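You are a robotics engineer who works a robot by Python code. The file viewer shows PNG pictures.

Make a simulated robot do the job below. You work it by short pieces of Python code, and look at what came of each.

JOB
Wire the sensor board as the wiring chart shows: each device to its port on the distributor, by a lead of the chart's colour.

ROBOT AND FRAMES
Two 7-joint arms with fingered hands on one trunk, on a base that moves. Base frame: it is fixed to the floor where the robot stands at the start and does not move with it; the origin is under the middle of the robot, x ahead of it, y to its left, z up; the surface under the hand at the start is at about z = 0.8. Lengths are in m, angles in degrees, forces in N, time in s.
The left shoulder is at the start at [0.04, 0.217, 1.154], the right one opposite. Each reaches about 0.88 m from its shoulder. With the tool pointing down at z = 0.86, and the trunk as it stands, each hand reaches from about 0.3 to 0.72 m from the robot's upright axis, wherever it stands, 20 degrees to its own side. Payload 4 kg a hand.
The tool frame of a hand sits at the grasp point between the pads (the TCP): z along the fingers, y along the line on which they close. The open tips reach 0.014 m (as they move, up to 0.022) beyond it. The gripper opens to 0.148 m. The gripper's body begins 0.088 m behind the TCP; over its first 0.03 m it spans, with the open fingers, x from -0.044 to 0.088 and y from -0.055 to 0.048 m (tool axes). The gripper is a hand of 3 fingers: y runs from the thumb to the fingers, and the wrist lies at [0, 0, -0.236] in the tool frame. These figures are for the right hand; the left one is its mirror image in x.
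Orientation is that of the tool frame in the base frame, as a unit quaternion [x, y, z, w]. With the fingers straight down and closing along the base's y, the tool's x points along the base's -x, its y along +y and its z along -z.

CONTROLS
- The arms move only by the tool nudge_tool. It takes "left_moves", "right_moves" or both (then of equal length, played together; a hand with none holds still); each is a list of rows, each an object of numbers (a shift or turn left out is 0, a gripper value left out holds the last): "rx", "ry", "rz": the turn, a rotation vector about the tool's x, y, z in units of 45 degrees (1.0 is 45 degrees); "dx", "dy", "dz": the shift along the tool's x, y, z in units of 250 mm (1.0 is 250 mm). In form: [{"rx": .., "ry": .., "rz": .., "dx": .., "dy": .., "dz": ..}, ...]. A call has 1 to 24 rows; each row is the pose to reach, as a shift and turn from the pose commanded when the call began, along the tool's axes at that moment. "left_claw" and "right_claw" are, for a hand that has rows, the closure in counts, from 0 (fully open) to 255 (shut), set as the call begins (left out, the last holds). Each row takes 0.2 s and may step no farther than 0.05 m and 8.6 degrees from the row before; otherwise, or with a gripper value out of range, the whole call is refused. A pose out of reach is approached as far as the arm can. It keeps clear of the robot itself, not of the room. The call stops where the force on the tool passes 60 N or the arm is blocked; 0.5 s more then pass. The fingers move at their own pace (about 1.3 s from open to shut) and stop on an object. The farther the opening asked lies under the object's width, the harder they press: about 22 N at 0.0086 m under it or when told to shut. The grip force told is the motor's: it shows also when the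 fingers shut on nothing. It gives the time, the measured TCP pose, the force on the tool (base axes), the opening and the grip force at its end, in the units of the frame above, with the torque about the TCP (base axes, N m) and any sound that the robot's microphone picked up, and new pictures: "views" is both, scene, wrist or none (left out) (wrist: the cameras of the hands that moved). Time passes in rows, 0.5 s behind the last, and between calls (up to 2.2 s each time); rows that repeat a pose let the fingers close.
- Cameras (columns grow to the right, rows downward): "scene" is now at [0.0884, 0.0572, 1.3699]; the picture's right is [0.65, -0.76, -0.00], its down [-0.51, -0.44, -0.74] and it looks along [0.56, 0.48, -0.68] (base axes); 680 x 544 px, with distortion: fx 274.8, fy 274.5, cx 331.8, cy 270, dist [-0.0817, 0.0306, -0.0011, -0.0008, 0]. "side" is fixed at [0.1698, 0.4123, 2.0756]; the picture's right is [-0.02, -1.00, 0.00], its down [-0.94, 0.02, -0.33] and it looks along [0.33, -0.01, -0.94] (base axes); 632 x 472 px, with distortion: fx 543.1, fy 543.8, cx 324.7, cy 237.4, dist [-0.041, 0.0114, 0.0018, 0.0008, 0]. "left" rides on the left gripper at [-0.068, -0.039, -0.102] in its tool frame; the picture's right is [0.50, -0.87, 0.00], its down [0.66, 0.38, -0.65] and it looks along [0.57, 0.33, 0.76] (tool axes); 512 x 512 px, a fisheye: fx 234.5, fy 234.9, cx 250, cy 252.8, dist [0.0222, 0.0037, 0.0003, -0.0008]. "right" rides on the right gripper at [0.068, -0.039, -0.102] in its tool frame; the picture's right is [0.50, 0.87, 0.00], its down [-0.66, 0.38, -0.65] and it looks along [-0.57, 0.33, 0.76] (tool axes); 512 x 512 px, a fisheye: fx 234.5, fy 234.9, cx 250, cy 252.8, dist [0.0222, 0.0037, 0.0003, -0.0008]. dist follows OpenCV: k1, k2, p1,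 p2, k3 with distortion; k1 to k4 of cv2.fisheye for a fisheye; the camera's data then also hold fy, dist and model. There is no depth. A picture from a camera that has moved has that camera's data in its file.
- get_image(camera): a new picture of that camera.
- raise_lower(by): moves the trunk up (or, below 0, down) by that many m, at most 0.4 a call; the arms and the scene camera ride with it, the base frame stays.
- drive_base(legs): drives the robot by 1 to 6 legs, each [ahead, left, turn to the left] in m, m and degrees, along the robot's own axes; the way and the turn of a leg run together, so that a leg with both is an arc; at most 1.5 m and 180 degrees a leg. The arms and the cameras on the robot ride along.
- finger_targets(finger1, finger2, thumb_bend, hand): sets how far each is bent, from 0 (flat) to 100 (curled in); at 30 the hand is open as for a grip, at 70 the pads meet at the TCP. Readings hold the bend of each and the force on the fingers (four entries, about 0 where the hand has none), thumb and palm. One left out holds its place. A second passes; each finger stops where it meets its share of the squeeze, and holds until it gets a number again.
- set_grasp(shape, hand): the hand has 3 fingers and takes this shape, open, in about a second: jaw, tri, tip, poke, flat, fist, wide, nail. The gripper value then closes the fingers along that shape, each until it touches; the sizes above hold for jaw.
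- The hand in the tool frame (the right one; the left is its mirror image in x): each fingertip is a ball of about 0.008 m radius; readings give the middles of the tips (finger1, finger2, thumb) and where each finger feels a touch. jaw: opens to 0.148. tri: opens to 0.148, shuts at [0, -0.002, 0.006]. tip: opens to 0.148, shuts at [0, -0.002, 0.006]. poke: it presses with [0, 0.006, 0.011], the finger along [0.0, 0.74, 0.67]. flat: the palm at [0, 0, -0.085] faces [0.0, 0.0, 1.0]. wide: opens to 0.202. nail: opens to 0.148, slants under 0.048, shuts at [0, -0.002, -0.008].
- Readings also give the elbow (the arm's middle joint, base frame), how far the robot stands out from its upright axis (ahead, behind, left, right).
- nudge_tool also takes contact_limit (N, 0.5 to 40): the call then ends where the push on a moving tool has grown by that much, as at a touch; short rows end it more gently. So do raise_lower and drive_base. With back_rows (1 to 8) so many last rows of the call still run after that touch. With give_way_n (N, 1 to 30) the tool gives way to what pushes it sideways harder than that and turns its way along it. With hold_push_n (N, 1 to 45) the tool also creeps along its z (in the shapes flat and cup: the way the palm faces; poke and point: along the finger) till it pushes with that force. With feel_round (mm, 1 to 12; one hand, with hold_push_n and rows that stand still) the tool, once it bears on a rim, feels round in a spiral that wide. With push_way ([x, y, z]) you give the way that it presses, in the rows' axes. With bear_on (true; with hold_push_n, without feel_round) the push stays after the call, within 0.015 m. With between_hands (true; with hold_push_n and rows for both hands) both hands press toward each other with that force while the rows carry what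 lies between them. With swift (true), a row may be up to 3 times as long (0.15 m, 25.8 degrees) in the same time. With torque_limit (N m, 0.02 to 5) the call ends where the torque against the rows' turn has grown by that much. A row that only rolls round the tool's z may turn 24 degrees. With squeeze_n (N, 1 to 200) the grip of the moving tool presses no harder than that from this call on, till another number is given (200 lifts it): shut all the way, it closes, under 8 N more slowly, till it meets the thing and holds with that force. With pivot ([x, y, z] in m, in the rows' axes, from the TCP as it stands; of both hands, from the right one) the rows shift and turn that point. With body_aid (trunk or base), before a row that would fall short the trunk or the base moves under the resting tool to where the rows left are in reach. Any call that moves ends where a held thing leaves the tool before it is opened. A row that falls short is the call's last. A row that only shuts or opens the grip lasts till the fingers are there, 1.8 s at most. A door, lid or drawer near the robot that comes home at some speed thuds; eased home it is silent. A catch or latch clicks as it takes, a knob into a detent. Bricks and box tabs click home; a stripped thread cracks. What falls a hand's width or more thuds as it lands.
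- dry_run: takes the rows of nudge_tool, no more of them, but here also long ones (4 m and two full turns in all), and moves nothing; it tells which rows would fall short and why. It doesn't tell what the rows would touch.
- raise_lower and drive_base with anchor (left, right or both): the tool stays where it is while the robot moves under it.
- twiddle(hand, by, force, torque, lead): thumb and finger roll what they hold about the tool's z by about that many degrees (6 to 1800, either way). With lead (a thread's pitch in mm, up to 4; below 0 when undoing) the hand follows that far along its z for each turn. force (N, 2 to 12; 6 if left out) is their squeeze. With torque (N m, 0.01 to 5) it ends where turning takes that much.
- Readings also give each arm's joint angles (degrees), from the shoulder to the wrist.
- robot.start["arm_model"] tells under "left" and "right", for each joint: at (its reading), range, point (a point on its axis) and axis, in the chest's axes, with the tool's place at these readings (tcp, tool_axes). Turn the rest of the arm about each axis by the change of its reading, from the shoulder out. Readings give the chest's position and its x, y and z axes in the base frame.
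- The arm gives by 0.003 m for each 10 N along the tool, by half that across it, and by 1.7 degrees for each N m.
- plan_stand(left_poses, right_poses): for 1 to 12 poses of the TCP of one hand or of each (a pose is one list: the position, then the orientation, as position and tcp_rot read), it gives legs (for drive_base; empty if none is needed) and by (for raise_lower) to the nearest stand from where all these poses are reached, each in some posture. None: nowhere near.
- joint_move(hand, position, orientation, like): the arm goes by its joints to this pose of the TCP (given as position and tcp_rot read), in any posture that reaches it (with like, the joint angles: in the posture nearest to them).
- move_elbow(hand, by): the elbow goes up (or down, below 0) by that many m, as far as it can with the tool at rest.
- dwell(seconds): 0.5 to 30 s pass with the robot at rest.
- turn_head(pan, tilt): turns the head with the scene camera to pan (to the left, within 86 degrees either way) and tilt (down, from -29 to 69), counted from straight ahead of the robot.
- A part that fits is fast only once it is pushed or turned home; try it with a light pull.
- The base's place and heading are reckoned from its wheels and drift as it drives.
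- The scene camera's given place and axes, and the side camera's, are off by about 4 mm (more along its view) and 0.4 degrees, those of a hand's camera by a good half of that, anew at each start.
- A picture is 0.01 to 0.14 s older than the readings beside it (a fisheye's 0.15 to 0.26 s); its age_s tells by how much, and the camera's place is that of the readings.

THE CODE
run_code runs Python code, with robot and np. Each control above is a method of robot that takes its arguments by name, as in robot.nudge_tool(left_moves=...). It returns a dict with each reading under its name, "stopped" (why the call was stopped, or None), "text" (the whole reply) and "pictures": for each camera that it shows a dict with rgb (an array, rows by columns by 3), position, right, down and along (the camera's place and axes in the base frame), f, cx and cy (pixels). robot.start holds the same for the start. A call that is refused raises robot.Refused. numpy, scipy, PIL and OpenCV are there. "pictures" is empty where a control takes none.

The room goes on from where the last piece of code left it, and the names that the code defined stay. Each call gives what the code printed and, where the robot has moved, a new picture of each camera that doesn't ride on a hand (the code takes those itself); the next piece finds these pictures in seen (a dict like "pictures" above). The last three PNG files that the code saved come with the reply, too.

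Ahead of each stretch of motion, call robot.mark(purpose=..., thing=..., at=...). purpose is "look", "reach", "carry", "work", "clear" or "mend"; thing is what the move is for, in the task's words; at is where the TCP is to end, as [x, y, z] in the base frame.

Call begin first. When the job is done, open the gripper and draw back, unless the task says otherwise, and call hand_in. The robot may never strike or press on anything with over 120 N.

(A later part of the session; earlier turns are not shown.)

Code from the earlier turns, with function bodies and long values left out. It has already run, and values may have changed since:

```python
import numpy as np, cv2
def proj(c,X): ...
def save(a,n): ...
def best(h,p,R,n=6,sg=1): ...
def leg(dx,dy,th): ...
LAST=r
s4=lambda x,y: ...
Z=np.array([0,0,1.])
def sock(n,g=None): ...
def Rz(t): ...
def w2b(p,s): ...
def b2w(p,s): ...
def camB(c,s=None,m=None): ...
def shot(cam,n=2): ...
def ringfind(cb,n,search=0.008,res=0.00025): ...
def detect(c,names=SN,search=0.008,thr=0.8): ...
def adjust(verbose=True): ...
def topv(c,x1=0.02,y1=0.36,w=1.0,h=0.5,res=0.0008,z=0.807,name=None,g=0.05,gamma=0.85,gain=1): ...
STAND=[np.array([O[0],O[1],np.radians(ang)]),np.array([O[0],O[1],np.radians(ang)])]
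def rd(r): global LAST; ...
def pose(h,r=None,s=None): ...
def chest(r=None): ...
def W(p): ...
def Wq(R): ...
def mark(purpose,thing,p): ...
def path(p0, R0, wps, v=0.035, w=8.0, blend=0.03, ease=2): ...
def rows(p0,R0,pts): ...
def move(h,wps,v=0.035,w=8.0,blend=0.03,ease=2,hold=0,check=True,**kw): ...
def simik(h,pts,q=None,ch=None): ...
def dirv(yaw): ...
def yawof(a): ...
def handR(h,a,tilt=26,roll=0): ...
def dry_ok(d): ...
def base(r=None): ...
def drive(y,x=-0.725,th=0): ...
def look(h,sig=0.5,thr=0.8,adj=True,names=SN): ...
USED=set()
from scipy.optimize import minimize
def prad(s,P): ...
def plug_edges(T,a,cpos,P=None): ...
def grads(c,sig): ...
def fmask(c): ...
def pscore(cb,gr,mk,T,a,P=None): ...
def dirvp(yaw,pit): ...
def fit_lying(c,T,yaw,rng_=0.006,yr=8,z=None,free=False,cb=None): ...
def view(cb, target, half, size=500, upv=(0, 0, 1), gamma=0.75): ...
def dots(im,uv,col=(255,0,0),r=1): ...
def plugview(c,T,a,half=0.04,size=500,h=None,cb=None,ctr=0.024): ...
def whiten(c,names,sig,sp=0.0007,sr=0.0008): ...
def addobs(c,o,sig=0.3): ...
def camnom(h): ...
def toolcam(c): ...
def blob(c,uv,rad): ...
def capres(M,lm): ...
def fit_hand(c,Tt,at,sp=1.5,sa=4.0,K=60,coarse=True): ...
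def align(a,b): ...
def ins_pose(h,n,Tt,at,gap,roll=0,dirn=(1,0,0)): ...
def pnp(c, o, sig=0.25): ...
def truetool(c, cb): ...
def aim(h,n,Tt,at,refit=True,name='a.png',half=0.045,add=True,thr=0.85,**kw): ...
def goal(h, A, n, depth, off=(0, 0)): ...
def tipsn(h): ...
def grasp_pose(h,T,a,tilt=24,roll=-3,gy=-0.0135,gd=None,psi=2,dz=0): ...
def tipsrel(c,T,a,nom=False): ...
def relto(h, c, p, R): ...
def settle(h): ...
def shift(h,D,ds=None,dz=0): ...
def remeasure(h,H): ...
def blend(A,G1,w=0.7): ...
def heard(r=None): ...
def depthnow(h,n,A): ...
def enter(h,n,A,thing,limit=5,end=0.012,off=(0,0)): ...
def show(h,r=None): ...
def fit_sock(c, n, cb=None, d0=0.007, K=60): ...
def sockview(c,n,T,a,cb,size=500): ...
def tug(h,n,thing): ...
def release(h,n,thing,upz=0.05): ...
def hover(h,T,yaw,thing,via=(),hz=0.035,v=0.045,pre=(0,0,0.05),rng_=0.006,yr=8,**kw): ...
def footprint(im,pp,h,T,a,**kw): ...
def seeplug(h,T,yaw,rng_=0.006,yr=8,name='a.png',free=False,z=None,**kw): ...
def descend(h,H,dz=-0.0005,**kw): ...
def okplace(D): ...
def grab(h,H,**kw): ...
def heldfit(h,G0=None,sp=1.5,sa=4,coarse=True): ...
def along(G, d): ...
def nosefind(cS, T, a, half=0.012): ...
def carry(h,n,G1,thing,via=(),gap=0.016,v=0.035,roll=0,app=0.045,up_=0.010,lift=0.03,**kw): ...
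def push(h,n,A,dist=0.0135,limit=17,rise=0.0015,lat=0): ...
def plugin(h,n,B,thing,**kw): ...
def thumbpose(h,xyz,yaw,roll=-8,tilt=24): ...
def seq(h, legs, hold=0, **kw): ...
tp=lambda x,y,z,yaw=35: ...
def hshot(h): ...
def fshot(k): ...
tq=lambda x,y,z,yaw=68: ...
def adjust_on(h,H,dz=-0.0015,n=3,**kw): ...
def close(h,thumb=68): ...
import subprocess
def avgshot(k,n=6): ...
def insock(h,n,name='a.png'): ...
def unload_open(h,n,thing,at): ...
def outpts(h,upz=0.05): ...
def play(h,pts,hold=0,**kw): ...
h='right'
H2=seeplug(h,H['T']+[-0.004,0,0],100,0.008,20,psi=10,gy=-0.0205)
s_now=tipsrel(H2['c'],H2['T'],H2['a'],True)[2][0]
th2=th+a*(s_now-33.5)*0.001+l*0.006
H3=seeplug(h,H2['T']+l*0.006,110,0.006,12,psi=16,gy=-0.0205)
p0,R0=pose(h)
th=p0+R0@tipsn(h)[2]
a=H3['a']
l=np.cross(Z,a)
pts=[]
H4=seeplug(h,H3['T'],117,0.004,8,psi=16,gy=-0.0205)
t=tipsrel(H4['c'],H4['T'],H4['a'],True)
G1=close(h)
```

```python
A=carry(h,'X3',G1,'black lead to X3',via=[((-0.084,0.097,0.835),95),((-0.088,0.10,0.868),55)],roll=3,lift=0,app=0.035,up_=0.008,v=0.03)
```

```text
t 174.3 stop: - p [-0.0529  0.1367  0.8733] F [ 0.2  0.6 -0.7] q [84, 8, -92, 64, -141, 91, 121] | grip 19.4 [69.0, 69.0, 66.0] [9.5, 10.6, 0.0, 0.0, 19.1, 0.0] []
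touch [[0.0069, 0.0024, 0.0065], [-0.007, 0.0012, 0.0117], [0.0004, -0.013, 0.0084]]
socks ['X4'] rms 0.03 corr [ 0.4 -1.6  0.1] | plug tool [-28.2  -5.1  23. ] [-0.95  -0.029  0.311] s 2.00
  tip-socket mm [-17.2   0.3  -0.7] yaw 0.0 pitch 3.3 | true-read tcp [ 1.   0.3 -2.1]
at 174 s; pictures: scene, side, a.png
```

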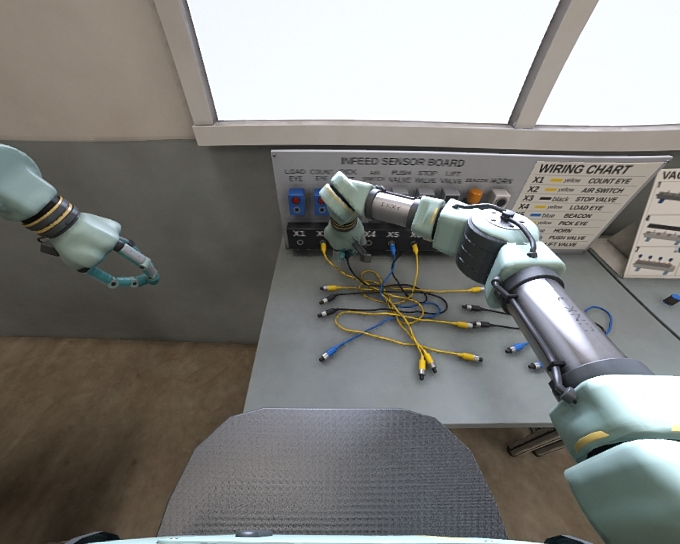

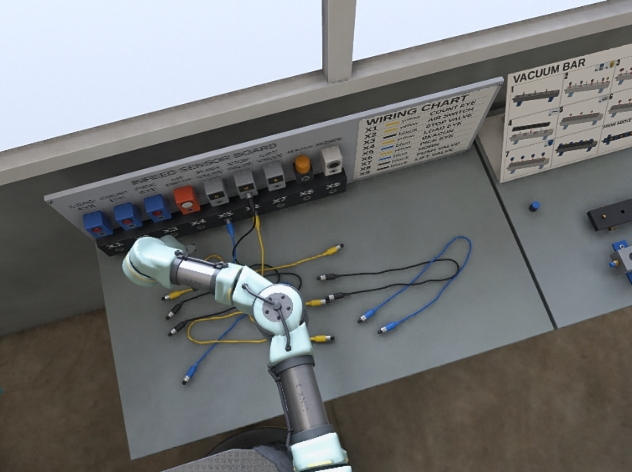

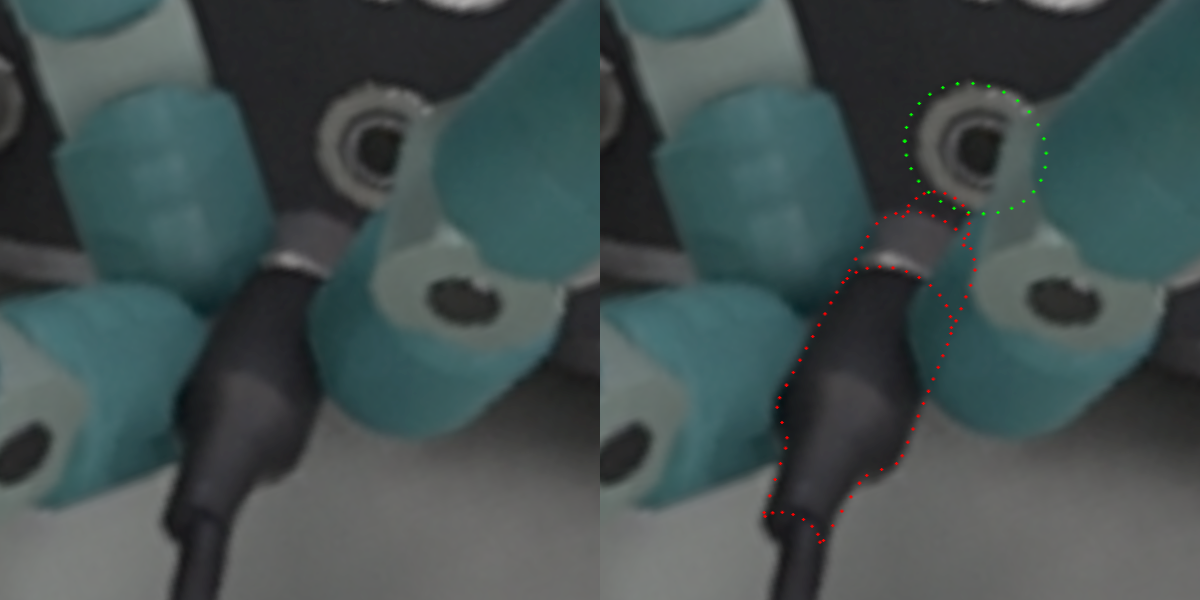

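```python
c=hshot(h); o=detect(c,search=0.005,thr=0.55); print({k:(np.round(v['uv']-proj(camB(c),[sock(k)])[0],2).tolist(),{a:b for a,b in v.items() if a!='uv'}) for k,v in o.items()})
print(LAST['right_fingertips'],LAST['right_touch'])
print(subprocess.run("grep -n -A24 -E '^def (detect|fit_hand)\\(' /workdir/runs/start0/lib3.py /workdir/runs/start0/lib3b.py /workdir/runs/start0/lib9.py | cut -d- -f3- | head -90",shell=True,capture_output=True,text=True).stdout[:6000])
save(c['rgb'],'c.png')
```

```text
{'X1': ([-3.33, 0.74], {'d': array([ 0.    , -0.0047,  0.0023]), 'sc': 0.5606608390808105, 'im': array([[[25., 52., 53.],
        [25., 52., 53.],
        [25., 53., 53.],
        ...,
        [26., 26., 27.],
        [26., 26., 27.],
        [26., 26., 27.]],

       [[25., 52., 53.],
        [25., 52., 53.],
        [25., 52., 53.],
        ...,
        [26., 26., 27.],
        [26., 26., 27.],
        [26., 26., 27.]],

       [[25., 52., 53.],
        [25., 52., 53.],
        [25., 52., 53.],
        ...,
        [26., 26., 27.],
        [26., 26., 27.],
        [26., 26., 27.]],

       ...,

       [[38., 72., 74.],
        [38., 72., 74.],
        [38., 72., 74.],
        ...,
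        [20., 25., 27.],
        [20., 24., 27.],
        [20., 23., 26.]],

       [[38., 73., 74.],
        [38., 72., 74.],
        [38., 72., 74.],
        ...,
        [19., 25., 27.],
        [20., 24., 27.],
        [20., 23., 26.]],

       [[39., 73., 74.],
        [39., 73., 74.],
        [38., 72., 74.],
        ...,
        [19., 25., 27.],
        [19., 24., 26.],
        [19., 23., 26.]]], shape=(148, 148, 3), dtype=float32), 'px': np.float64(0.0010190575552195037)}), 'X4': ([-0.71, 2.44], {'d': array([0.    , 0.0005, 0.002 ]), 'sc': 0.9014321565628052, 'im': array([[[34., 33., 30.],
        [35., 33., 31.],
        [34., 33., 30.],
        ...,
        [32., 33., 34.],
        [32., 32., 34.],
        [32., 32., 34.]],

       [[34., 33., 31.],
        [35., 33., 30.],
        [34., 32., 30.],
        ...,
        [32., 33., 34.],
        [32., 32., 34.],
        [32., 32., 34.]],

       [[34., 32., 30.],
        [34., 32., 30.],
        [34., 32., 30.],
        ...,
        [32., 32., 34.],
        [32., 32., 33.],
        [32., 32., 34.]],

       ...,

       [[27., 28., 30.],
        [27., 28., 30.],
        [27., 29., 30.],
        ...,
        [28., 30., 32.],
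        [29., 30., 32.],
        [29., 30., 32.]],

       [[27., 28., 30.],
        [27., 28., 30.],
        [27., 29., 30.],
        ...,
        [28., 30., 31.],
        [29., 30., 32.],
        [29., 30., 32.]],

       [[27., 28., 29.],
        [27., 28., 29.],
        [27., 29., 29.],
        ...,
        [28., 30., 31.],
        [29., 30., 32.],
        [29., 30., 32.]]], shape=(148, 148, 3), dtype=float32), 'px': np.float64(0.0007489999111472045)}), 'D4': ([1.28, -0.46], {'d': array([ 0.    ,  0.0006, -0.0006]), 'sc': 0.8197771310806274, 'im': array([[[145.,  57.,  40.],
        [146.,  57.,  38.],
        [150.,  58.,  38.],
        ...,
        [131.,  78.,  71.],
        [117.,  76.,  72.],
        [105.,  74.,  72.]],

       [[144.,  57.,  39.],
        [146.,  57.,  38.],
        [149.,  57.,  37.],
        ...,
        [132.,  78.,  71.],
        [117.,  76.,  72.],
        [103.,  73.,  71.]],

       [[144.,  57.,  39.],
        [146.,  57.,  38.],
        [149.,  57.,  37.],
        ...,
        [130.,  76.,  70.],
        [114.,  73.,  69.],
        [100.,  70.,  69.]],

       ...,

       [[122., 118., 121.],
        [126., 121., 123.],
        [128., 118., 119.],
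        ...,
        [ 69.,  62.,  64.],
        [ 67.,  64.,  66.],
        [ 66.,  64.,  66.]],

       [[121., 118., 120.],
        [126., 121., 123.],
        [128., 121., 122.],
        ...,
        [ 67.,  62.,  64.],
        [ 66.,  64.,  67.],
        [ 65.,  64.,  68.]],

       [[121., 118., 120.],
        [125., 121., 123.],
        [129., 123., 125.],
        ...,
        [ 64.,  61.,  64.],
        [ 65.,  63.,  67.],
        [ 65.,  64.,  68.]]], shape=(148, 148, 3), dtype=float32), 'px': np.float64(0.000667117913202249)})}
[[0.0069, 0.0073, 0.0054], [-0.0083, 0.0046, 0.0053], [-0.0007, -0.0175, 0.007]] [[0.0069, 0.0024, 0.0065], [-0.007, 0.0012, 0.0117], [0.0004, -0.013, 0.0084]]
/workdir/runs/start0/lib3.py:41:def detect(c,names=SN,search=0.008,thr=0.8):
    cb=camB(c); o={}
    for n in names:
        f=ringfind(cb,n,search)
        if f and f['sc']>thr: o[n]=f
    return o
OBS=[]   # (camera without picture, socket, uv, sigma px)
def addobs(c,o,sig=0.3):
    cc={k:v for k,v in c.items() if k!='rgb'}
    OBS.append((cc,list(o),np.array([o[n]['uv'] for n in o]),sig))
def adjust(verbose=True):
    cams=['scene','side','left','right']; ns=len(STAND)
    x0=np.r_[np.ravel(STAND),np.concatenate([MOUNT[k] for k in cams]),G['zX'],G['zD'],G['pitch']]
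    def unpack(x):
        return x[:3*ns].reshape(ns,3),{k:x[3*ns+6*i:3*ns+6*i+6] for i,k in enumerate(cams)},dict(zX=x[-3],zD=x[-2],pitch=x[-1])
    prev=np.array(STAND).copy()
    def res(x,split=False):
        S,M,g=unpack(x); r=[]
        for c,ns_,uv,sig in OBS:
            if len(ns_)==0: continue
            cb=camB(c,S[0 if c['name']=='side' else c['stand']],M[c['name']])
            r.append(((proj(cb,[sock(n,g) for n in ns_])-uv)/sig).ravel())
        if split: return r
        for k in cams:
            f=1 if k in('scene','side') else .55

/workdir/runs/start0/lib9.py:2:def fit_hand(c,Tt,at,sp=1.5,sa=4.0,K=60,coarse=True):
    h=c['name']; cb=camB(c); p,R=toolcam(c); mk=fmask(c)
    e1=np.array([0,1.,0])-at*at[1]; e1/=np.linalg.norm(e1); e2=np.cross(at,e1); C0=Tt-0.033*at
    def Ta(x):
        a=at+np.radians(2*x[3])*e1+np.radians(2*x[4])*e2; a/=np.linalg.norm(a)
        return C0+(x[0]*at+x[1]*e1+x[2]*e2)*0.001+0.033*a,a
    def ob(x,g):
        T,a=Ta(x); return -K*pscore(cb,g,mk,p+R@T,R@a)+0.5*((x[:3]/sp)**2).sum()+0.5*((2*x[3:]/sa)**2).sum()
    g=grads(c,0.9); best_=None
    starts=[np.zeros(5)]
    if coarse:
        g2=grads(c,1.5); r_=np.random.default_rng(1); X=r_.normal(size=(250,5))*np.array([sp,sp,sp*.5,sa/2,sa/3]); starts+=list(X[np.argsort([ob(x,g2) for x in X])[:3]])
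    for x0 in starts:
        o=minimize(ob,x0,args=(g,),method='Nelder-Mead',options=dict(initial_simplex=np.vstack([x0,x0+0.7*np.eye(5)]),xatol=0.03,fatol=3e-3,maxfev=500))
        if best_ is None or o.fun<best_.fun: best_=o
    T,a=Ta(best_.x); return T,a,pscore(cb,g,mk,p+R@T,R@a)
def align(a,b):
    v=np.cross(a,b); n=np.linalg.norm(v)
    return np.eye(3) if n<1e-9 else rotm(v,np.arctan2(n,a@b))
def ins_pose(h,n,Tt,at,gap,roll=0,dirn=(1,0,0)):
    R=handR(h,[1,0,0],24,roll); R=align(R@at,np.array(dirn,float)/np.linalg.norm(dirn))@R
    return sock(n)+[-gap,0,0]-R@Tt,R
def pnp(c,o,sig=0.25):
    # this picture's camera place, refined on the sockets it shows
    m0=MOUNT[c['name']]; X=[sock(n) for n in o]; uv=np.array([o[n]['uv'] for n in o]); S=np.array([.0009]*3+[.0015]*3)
at 174 s; pictures: c.png
```

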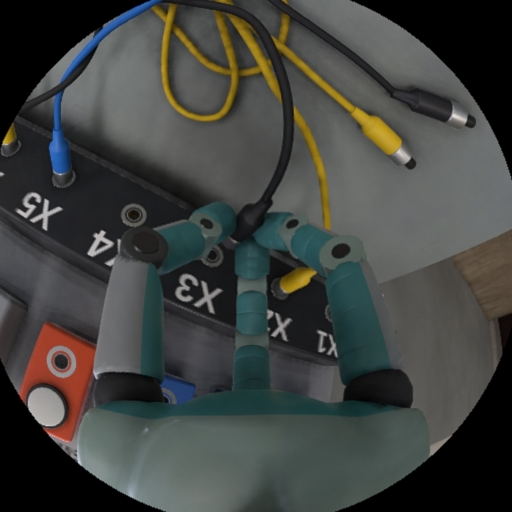

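```python
def fit_sock2(c,n,cb,d0=4.5,sd=0.8,K=60):
    mk=fmask(c); g=grads(c,0.9); g2=grads(c,1.5)
    def Ta(x):
        a=dirvp(x[1]*2,x[2]*2); return sock(n)+np.array([0,x[3],x[4]])*0.001+a*x[0]*0.001,a
    ob=lambda x,g:-K*pscore(cb,g,mk,*Ta(x))+0.5*((x[3:]/0.5)**2).sum()+0.5*((2*x[1:3]/6)**2).sum()+0.5*((x[0]-d0)/sd*2)**2
    X=np.array([[d0,y,p,0,0] for y in np.arange(-4,4.1,0.5) for p in np.arange(-5,5.1,0.5)],float); X=X[np.argsort([ob(x,g2) for x in X])[:3]]
    res=[minimize(ob,x0,args=(g,),method='Nelder-Mead',options=dict(initial_simplex=np.vstack([x0,x0+0.6*np.eye(5)]),xatol=0.03,fatol=3e-3,maxfev=400)) for x0 in X]
    res.sort(key=lambda o:o.fun); print(' with depth prior',[(np.round(o.x*[1,2,2,1,1],1).tolist(),round(float(o.fun),1)) for o in res[:2]])
    return Ta(res[0].x)
def insock(h,n,B=None,name='a.png',d0=4.5,thr=0.8):
    c=hshot(h); o={k:f for k,f in detect(c,search=0.005,thr=thr).items() if k not in USED and k!=n}; cb=pnp(c,o)[0]; p,R=truetool(c,cb); print(list(o),'true tcp',p,'read',pose(h)[0])
    if B is not None: print(' by the hold: tip-socket',np.round((p+R@B['Tt']-sock(n))*1000,1),'yaw %.1f pitch %.1f'%(yawof(R@B['at']),np.degrees(np.arcsin((R@B['at'])[2]))))
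    fit_sock(c,n,cb); T,a=fit_sock2(c,n,cb,d0); im=sockview(c,n,T,a,cb,420); print(' in hand',np.round(R.T@(T-p)*1000,1),np.round(R.T@a,3),LAST.get(h+'_touch'))
    save(im,name); return dict(c=c,cb=cb,T=T,a=a,p=p,R=R,Tt=R.T@(T-p),at=R.T@a)
def enter(h,n,A,thing,limit=5,end=0.012,off=(0,0)):
    mark('work',thing,goal(h,A,n,0.010)[0]); d0=(A['T']-sock(n))[0]
    p0,R0=pose(h); pts=[goal(h,A,n,d,off) for d in [d0+0.002,0.5*(d0-0.003),-0.005,-0.003]+list(np.arange(-0.0015,end+1e-4,0.0015))]
    rd(robot.nudge_tool(**{h+'_moves':rows(p0,R0,pts)},contact_limit=limit)); show(h)
    return insock(h,n,A)
B=blend(A,G1,0.6); S=enter(h,'X3',B,'black lead in X3',off=(-0.0005,0))
```

```text
t 177.7 stop: stopped in row 14 (right hand): the force on the tool changed by as much as p [-0.0265  0.1355  0.8736] F [-2.9 -0.3 -0.1] q [85, 3, -90, 50, -137, 89, 112] | grip 9.8 [67.0, 69.0, 68.0] [5.9, 3.8, 0.0, 0.0, 10.5, 0.0] []
['X4', 'D4'] true tcp [-0.0262  0.1357  0.8731] read [-0.0265  0.1355  0.8736]
 by the hold: tip-socket [ 8.4 -1.  -0.4] yaw -0.2 pitch 0.2
in socket: depth,yaw,pitch,dy,dz [([9.8, 0.1, 9.6, 0.0, -0.2], np.float64(-98.9)), ([9.9, -0.1, 10.1, 0.1, -0.3], np.float64(-98.8)), ([7.3, 1.6, 2.4, -0.4, -0.4], np.float64(-96.4))]
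 with depth prior [([5.0, 3.0, -0.0, -0.3, 0.6], -91.9), ([5.0, 2.9, 0.1, -0.3, 0.6], -91.9)]
 in hand [-25.4  -3.9  21.4] [-0.942  0.029  0.334] [[0.0078, 0.0021, 0.0101], [-0.0085, 0.0038, 0.0158], [0.0007, -0.0121, 0.0098]]
at 178 s; pictures: scene, side, a.png
```

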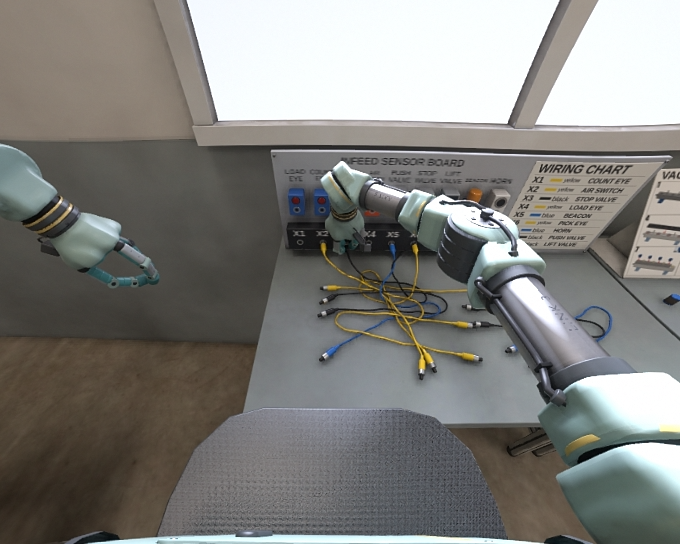

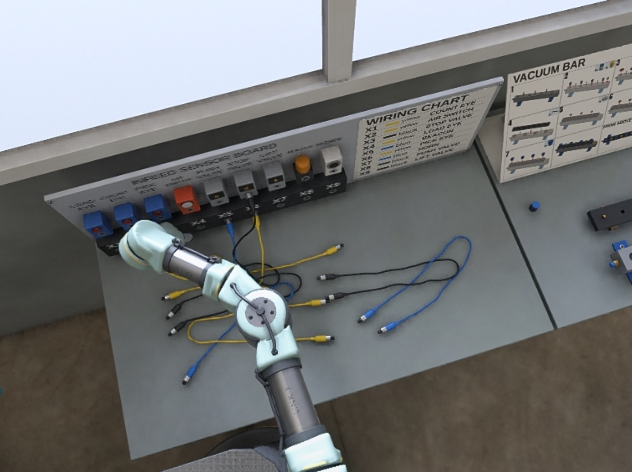

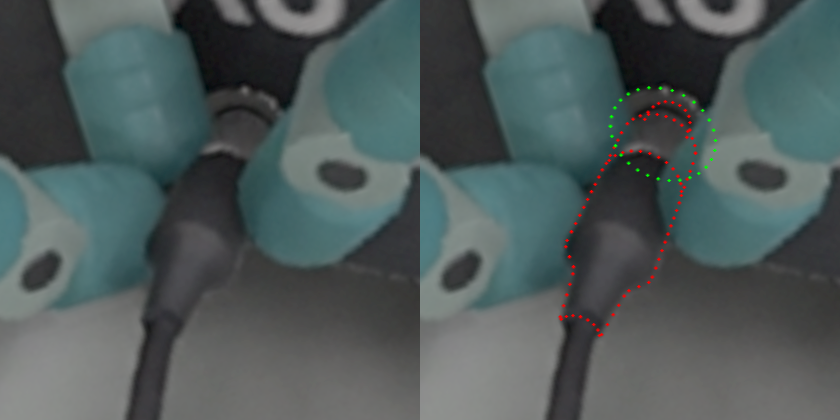

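```python
def regrip(h,n,S,thing,depth=5.3,roll=3,zo=0.0099):
    sg=1 if h=='right' else -1
    R=handR(h,[1,0,0],24,roll); pt=sock(n)+[depth*0.001-0.0378,sg*(0.0027+0.00026*roll),zo]; mark('mend',thing,pt)
    pr=pose(h)[0]; F=np.array(LAST[h+'_force'])@Rz(STAND[-1][2]); ptrue=S['p']-F*0.0002
    rd(robot.finger_targets(finger1=70,finger2=70,thumb_bend=57,hand=h)); show(h)
    p0,R0=pose(h); d=pt-ptrue; print('shift',d)
    play(h,[(p0+0.2*d+[0,sg*0.0025,0],R0),(p0+0.8*d+[0,sg*0.0025,0],R),(p0+d,R)])
    rd(robot.finger_targets(thumb_bend=68,hand=h)); show(h)
    return insock(h,n,d0=depth)
S=regrip(h,'X3',S,'black lead in X3',5.5)
```

```text
t 179.1 stop: - p [-0.0249  0.1367  0.8738] F [-1.4  0.5  0.3] q [85, 3, -90, 50, -137, 89, 112] | grip 1.0 [70.0, 66.0, 55.0] [0.0, 2.1, 0.0, 0.0, 0.0, 0.1] []
shift [-0.0067 -0.0005 -0.0021]
t 180.3 stop: - p [-0.0323  0.1356  0.8723] F [0.2 0.1 0.1] q [84, 6, -91, 60, -142, 88, 122] | grip 0.2 [70.0, 68.0, 56.0] [0.0, 0.1, 0.0, 0.0, 0.0, 0.0] []
t 181.2 stop: - p [-0.0325  0.1355  0.8724] F [ 0.1 -0.1 -0. ] q [84, 6, -91, 60, -142, 88, 122] | grip 0.0 [70.0, 68.0, 68.0] [0.1, 0.0, 0.0, 0.0, 0.1, 0.0] []
['X4', 'D4'] true tcp [-0.0327  0.1351  0.8721] read [-0.0325  0.1355  0.8724]
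in socket: depth,yaw,pitch,dy,dz [([9.9, 9.0, -7.7, -0.1, -0.4], np.float64(-95.9)), ([8.4, 9.1, -8.5, -0.3, 0.0], np.float64(-94.6)), ([10.4, 2.8, 12.7, -0.1, -0.1], np.float64(-89.5))]
 with depth prior [([5.5, 3.7, 5.2, -0.3, -0.1], -79.0), ([5.5, 3.7, 5.2, -0.3, -0.1], -79.0)]
 in hand [-30.7  -2.7  25.1] [-0.948  0.062  0.313] None
at 181 s; pictures: scene, side, a.png
```

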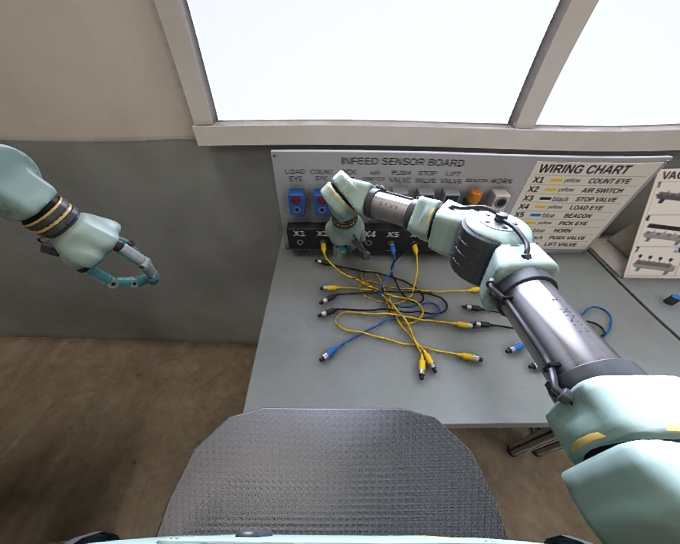

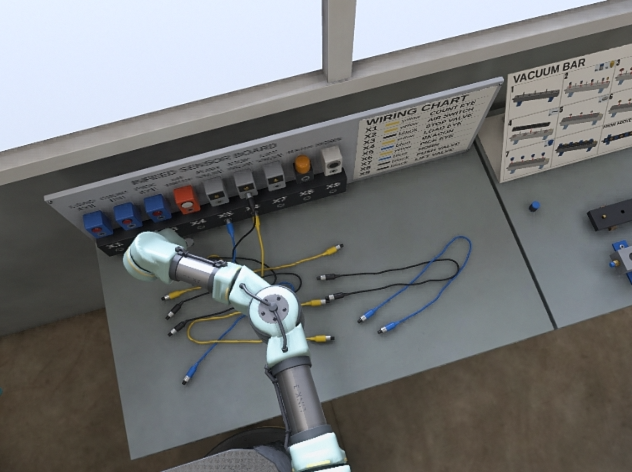

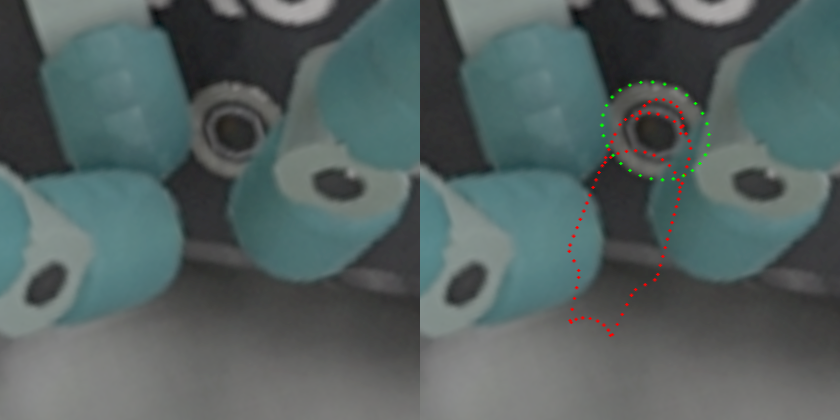

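```python
c=hshot(h); save(c['rgb'],'c.png'); cS=avgshot('scene',4); topv(cS,0.05,0.34,0.5,0.36,0.0005,name='b.png',g=0.02)
topv(c,0.05,0.32,0.3,0.22,0.0003,g=0.02,z=0.807,name='a.png')
```

```text
at 181 s; pictures: c.png, b.png, a.png
```

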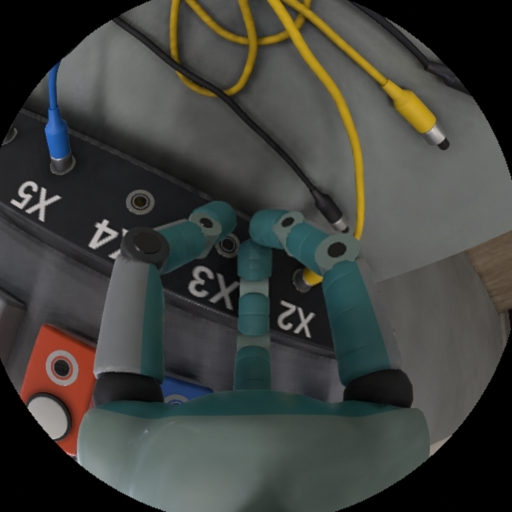

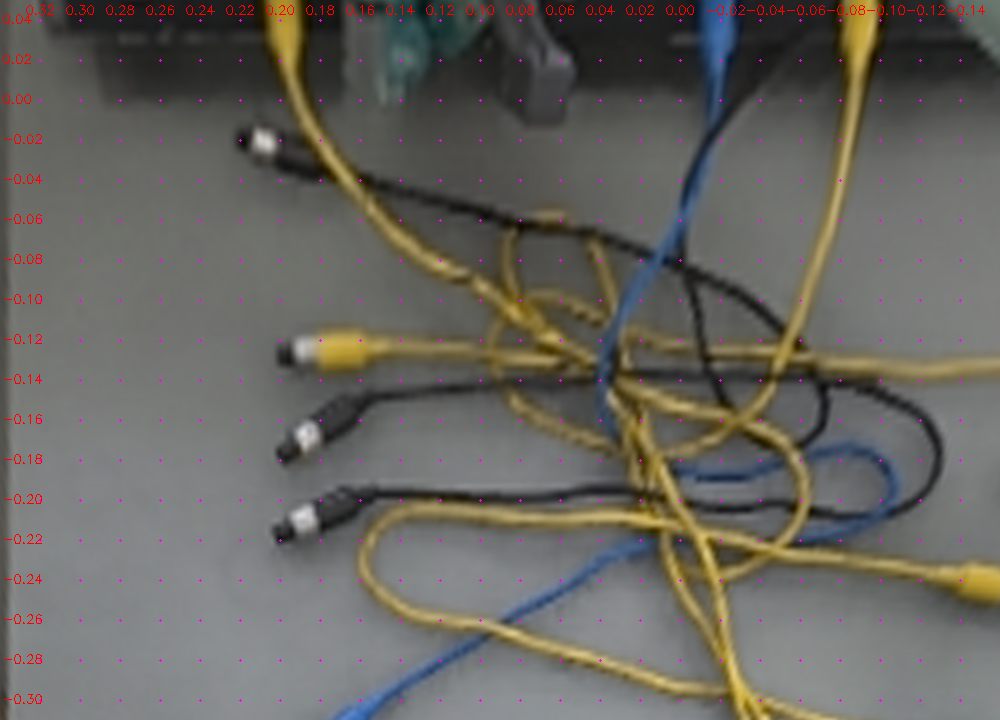

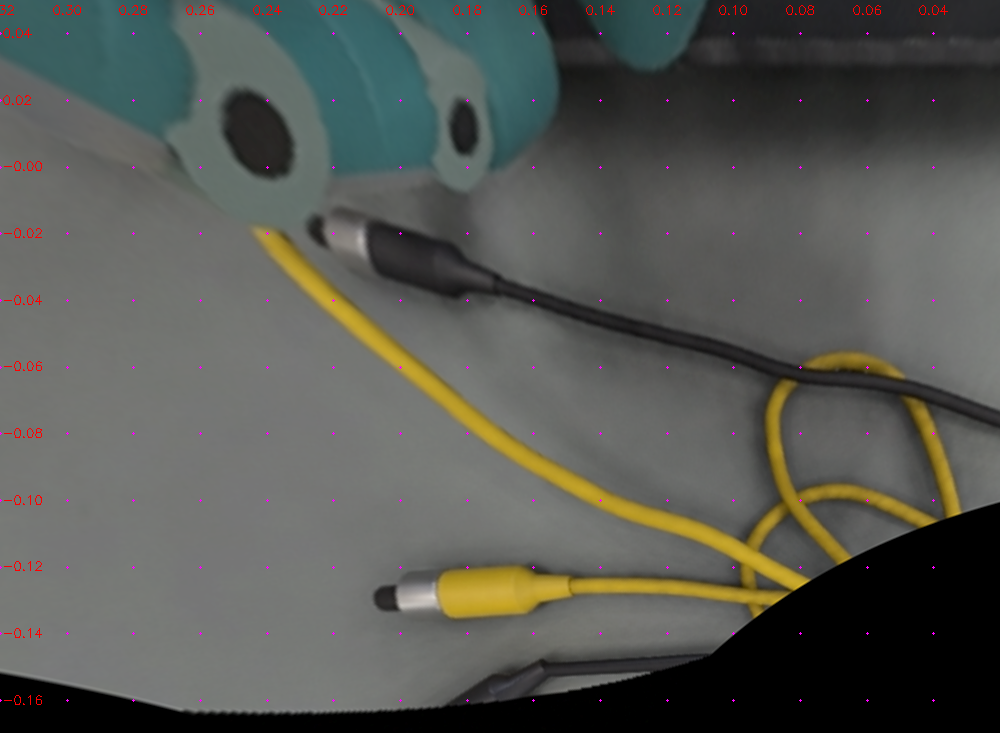

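```python
o={k:f for k,f in detect(c,search=0.005,thr=0.8).items() if k not in USED}; cb=pnp(c,o)[0]; print(list(o),cb['position'],truetool(c,cb)[0],pose(h)[0])
T,a,s=fit_lying(c,[-0.017,0.226,0.807],72,0.006,8,cb=cb); print(T,yawof(a),s)
def cableline(cb,c,ys,xr,z=0.8028,dark=True):
    out=[]
    for y in ys:
        xs=np.arange(xr[0],xr[1],0.0002); X=np.c_[xs,y+0*xs,z+0*xs]; uv=proj(cb,X).astype(np.float32)
        g=cv2.remap(c['rgb'].astype(np.float32).mean(2),uv[:,0][None],uv[:,1][None],cv2.INTER_LINEAR)[0]
        thr=0.5*(g.min()+np.median(g)); w=np.clip(thr-g,0,None); out.append((round(float((xs*w).sum()/w.sum()),4),y,round(float((g<thr).sum()*0.2),1)))
    return out
print(cableline(cb,c,[0.16,0.15,0.14,0.13,0.12,0.11,0.10],(-0.068,-0.025)))
print(LAST['right_fingertips'],tipsn(h))
```

```text
['X4', 'D4'] [-0.1362  0.0978  0.9398] [-0.0327  0.1352  0.8721] [-0.0325  0.1355  0.8724]
[-0.02    0.2228  0.807 ] 72.83039938725396 2.6021541879492838
[(-0.0373, 0.16, 6.0), (-0.0407, 0.15, 5.8), (-0.0439, 0.14, 5.8), (-0.0466, 0.13, 5.6), (-0.0493, 0.12, 6.0), (-0.0515, 0.11, 5.8), (-0.0545, 0.1, 6.2)]
[[0.0074, 0.0048, 0.006], [-0.0084, 0.0079, 0.0058], [-0.0003, -0.0119, 0.006]] [[ 0.0076  0.0043  0.006 ]
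 [-0.0076  0.0046  0.006 ]
 [ 0.     -0.036   0.006 ]]
at 181 s; pictures: none, as the robot has not moved
```

```python
tf=np.array([0.0074,0.0048,0.006]); R=handR(h,dirv(68),24,6); print('lean',-R[:,2])
P=np.array([-0.0407,0.150,0.8143]); pg=P-R@tf; mark('mend','black lead, free plug',pg+[-0.018,-0.068,0]); print(pg)
p0,R0=pose(h)
pts=path(p0,R0,[(np.array([-0.052,0.137,0.864]),handR(h,dirv(35),24,5)),(pg+[-0.002,-0.002,0.022],R),(pg+[0,0,0.004],R)],v=0.025,blend=0.012,ease=2)
play(h,pts,hold=1)
c=hshot(h); cb=camB(c); p,Rr=toolcam(c); F1=p+Rr@np.array(LAST['right_fingertips'][0]); print('finger',F1)
im,pp=view(cb,P-[0,0,0.008],0.04,500); dots(im,pp(np.array([[x,y,0.8028] for x,y in [(-0.0373,0.16),(-0.0407,0.15),(-0.0439,0.14),(-0.0466,0.13),(-0.0493,0.12),(-0.0515,0.11)]])),r=2); dots(im,pp([np.r_[F1[:2],0.8028]]),(0,255,0),r=3)
save(np.hstack([im,cv2.resize(c['rgb'],(500,500))]),'a.png')
```

```text
lean [-0.2409 -0.3413  0.9085]
[-0.0355  0.1525  0.8232]
t 184.4 stop: - p [-0.0411  0.1542  0.8282] F [-14.3  -0.3   2.3] q [78, 11, -87, 52, -113, 69, 42] | grip 7.8 [70.0, 68.0, 67.0] [0.0, 0.1, 0.0, 0.0, 15.3, 0.0] []
finger [-0.0454  0.1518  0.8211]
at 184 s; pictures: scene, side, a.png
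```

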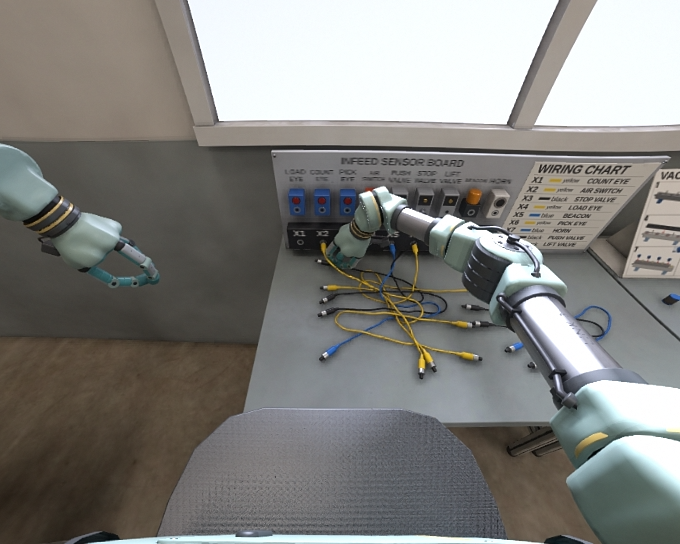

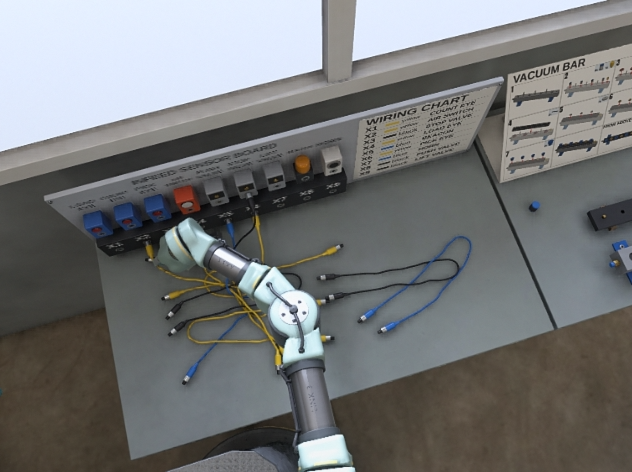

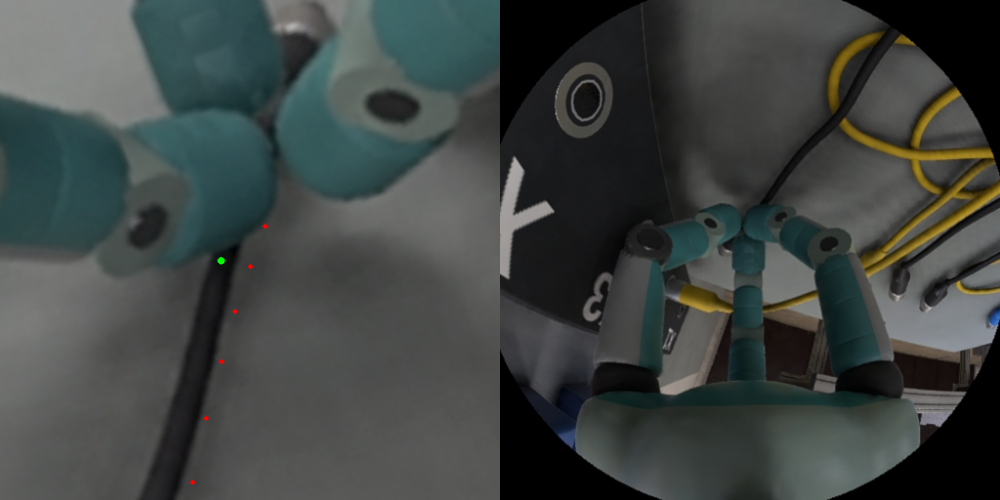

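```python
print(LAST.get('right_touch'))
p0c=pg+[0,0,0.004]; R2=handR(h,dirv(58),24,10); P=np.array([-0.0465,0.142,0.8143]); pg2=P-R2@tf; print(pg2)
Rm=handR(h,dirv(63),24,8)
rd(robot.nudge_tool(right_moves=rows(p0c,R,[(0.5*(p0c+pg2+[0,0,0.004])+[-0.003,0,0],Rm),(pg2+[0,0,0.004],R2),(pg2+[0,0,0.004],R2)]))); show(h)
c=hshot(h); cb=camB(c); p,Rr=toolcam(c); F1=p+Rr@np.array(LAST['right_fingertips'][0]); print('finger',F1)
im,pp=view(cb,P-[0,0,0.008],0.04,500); dots(im,pp(np.array([[x,y,0.8028] for x,y in [(-0.0373,0.16),(-0.0407,0.15),(-0.0439,0.14),(-0.0466,0.13),(-0.0493,0.12),(-0.0515,0.11)]])),r=2); dots(im,pp([np.r_[F1[:2],0.8028]]),(0,255,0),r=3)
save(np.hstack([im,cv2.resize(c['rgb'],(500,500))]),'a.png')
print(cableline(cb,c,[0.135,0.13,0.12,0.11,0.10],(-0.064,-0.035)))
```

```text
[None, None, [-0.0032, -0.0537, -0.037]]
[-0.0415  0.1439  0.8235]
t 185.8 stop: - p [-0.0409  0.1415  0.8269] F [ 0.3 -0.4  0.1] q [79, 14, -90, 63, -124, 67, 64] | grip 0.1 [70.0, 68.0, 68.0] [0.0, 0.1, 0.0, 0.0, 0.0, 0.1] []
finger [-0.0457  0.1402  0.8163]
[(-0.0463, 0.135, 4.4), (-0.0476, 0.13, 4.4), (-0.05, 0.12, 4.6), (-0.0524, 0.11, 4.6), (-0.0557, 0.1, 4.8)]
at 186 s; pictures: scene, side, a.png
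```

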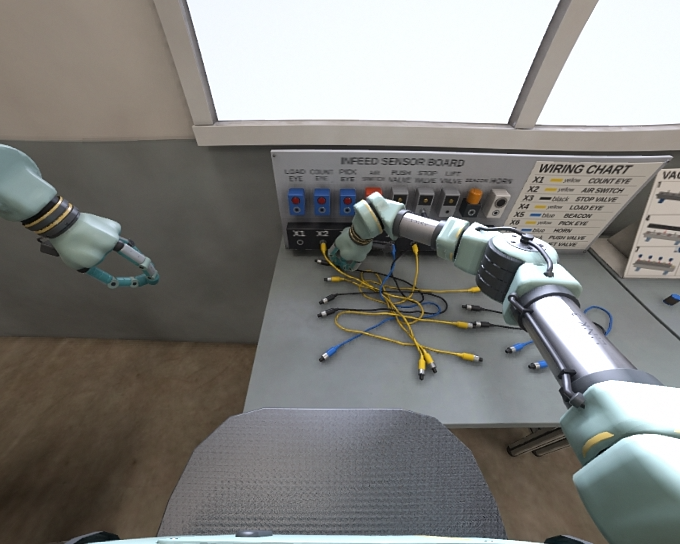

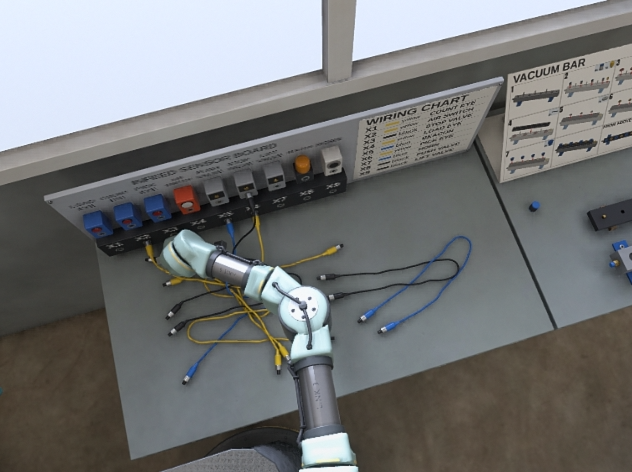

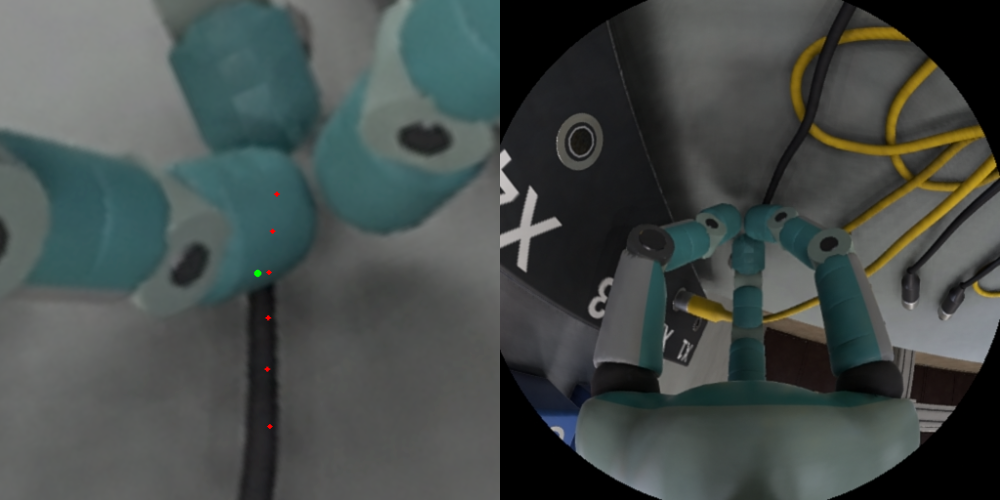

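```python
p0,R0=pose(h); d=np.array([-0.27,-0.963,0])
pts=[(p0+[0.0004,0,-z],R0) for z in (0.0015,0.0025,0.003)]+[(p0+[0.0004,0,-0.003]+d*s,R0) for s in (0.002,0.007,0.015,0.025,0.035,0.045,0.054,0.062,0.068,0.071)]
rd(robot.nudge_tool(right_moves=rows(p0,R0,pts),hold_push_n=3,push_way=[float(x) for x in R0.T@np.array([0,0,-1.])])); show(h); print(LAST['text'][:300])
c=hshot(h); cS=fshot('scene'); topv(cS,0.05,0.34,0.5,0.36,0.0005,name='b.png',g=0.02); save(c['rgb'],'a.png')
```

```text
t 188.8 stop: - p [-0.061   0.0733  0.8182] F [ 0.9 -0.1  2.2] q [77, 25, -90, 73, -124, 66, 64] | grip 0.0 [71.0, 67.0, 68.0] [0.1, 0.0, 0.0, 0.0, 0.0, 0.0] []
clock: 188.8
left_position: [0.2438, 1.0719, 1.001]
left_tcp_rot: [0.898, -0.404, 0.16, 0.073]
left_force: [0.0, 0.0, 0.7]
left_torque: [0.0, -0.01, -0.02]
left_width: 0.0164
left_grasp_force: 0.0
left_shape: fingers
left_bend: [74.0, 69.0, 55.0]
left_finger forces: [0.0, 0.1, 0.0, 0.1, 0.0, 0.0]
le
at 189 s; pictures: scene, side, b.png, a.png
```

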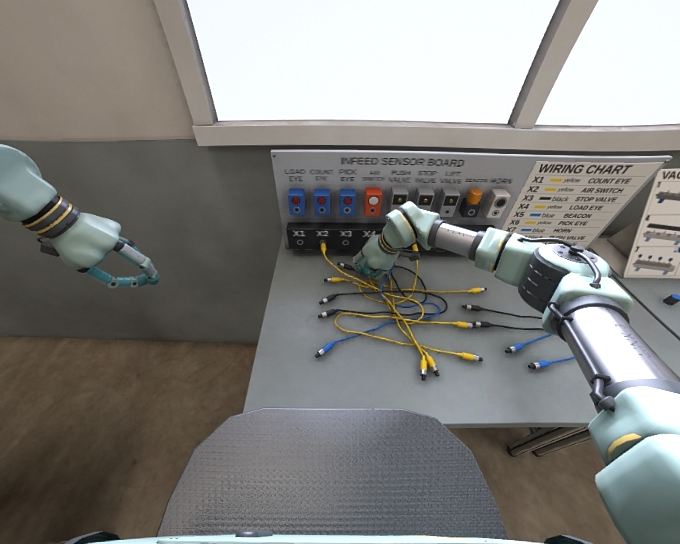

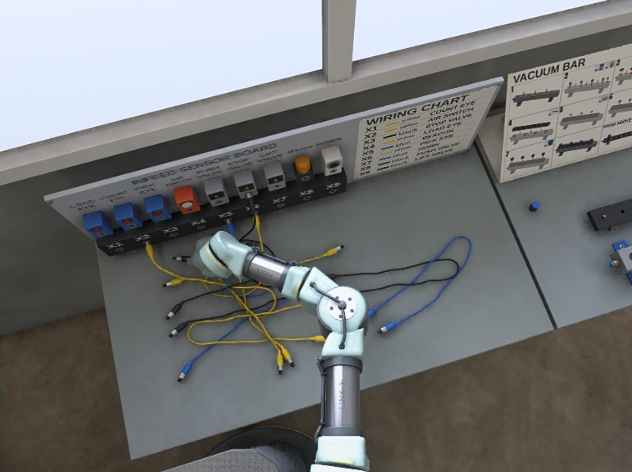

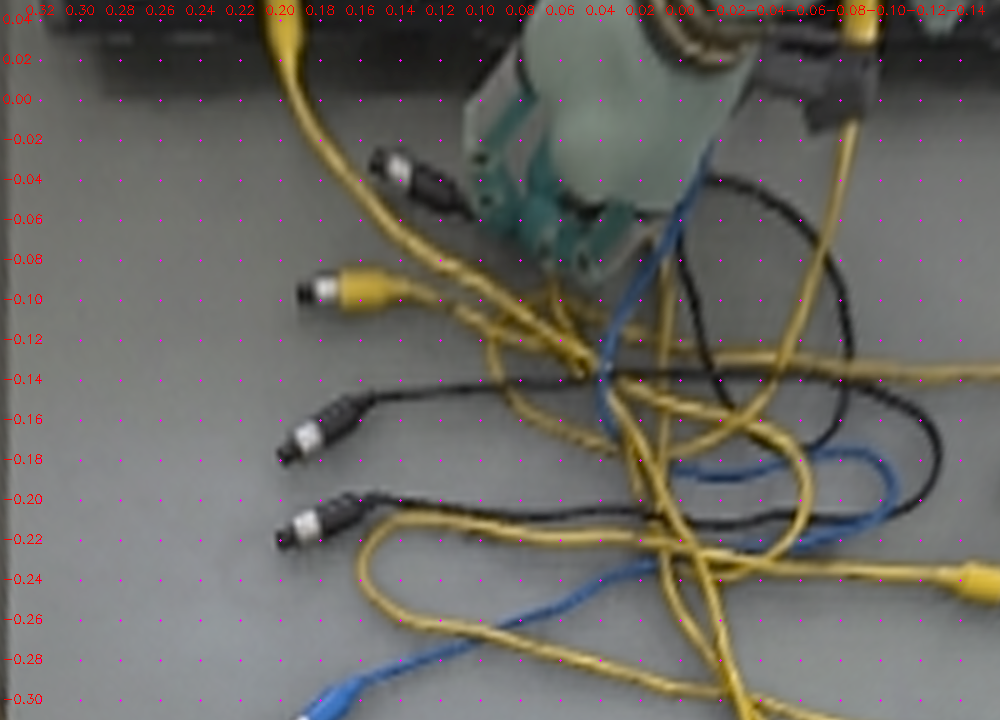

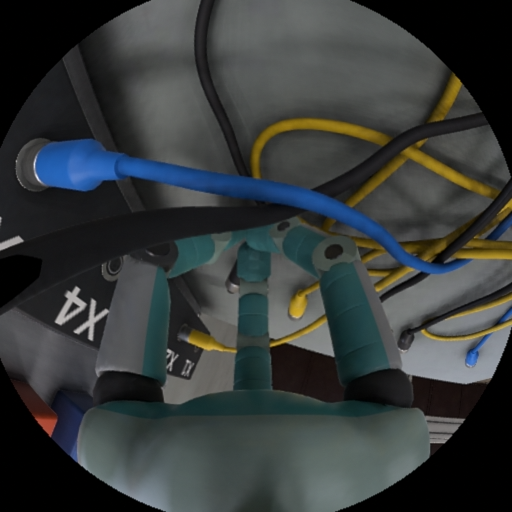

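```python
T=np.array([-0.028,0.153,0.807]); pg,R=grasp_pose(h,T,dirv(58)); mark('mend','black lead, free plug',pg); print(pg)
p0,R0=pose(h)
play(h,path(p0,R0,[(p0+[0,0.004,0.018],R0),(pg+[-0.004,-0.012,0.034],R),(pg+[-0.002,-0.003,0.032],R)],v=0.025,blend=0.012,ease=2))
rd(robot.finger_targets(finger1=70,finger2=70,thumb_bend=55,hand=h)); show(h)
H=seeplug(h,T,58,0.008,12)
```

```text
[-0.0587  0.1295  0.8174]
t 190.2 stop: - p [-0.0597  0.1295  0.8497] F [ 0.2 -0.3 -0.2] q [80, 17, -87, 63, -115, 73, 59] | grip 0.1 [70.0, 68.0, 68.0] [0.0, 0.1, 0.0, 0.1, 0.1, 0.0] []
t 191.2 stop: - p [-0.0596  0.1298  0.8496] F [-0.1  0.2  0.2] q [80, 17, -87, 63, -115, 73, 59] | grip 0.0 [70.0, 69.0, 55.0] [0.0, 0.1, 0.1, 0.0, 0.0, 0.0] []
plug [-0.0447  0.153   0.8068] yaw 70.9 pitch 0.0 s 1.29 []
at 191 s; pictures: scene, side, a.png
```

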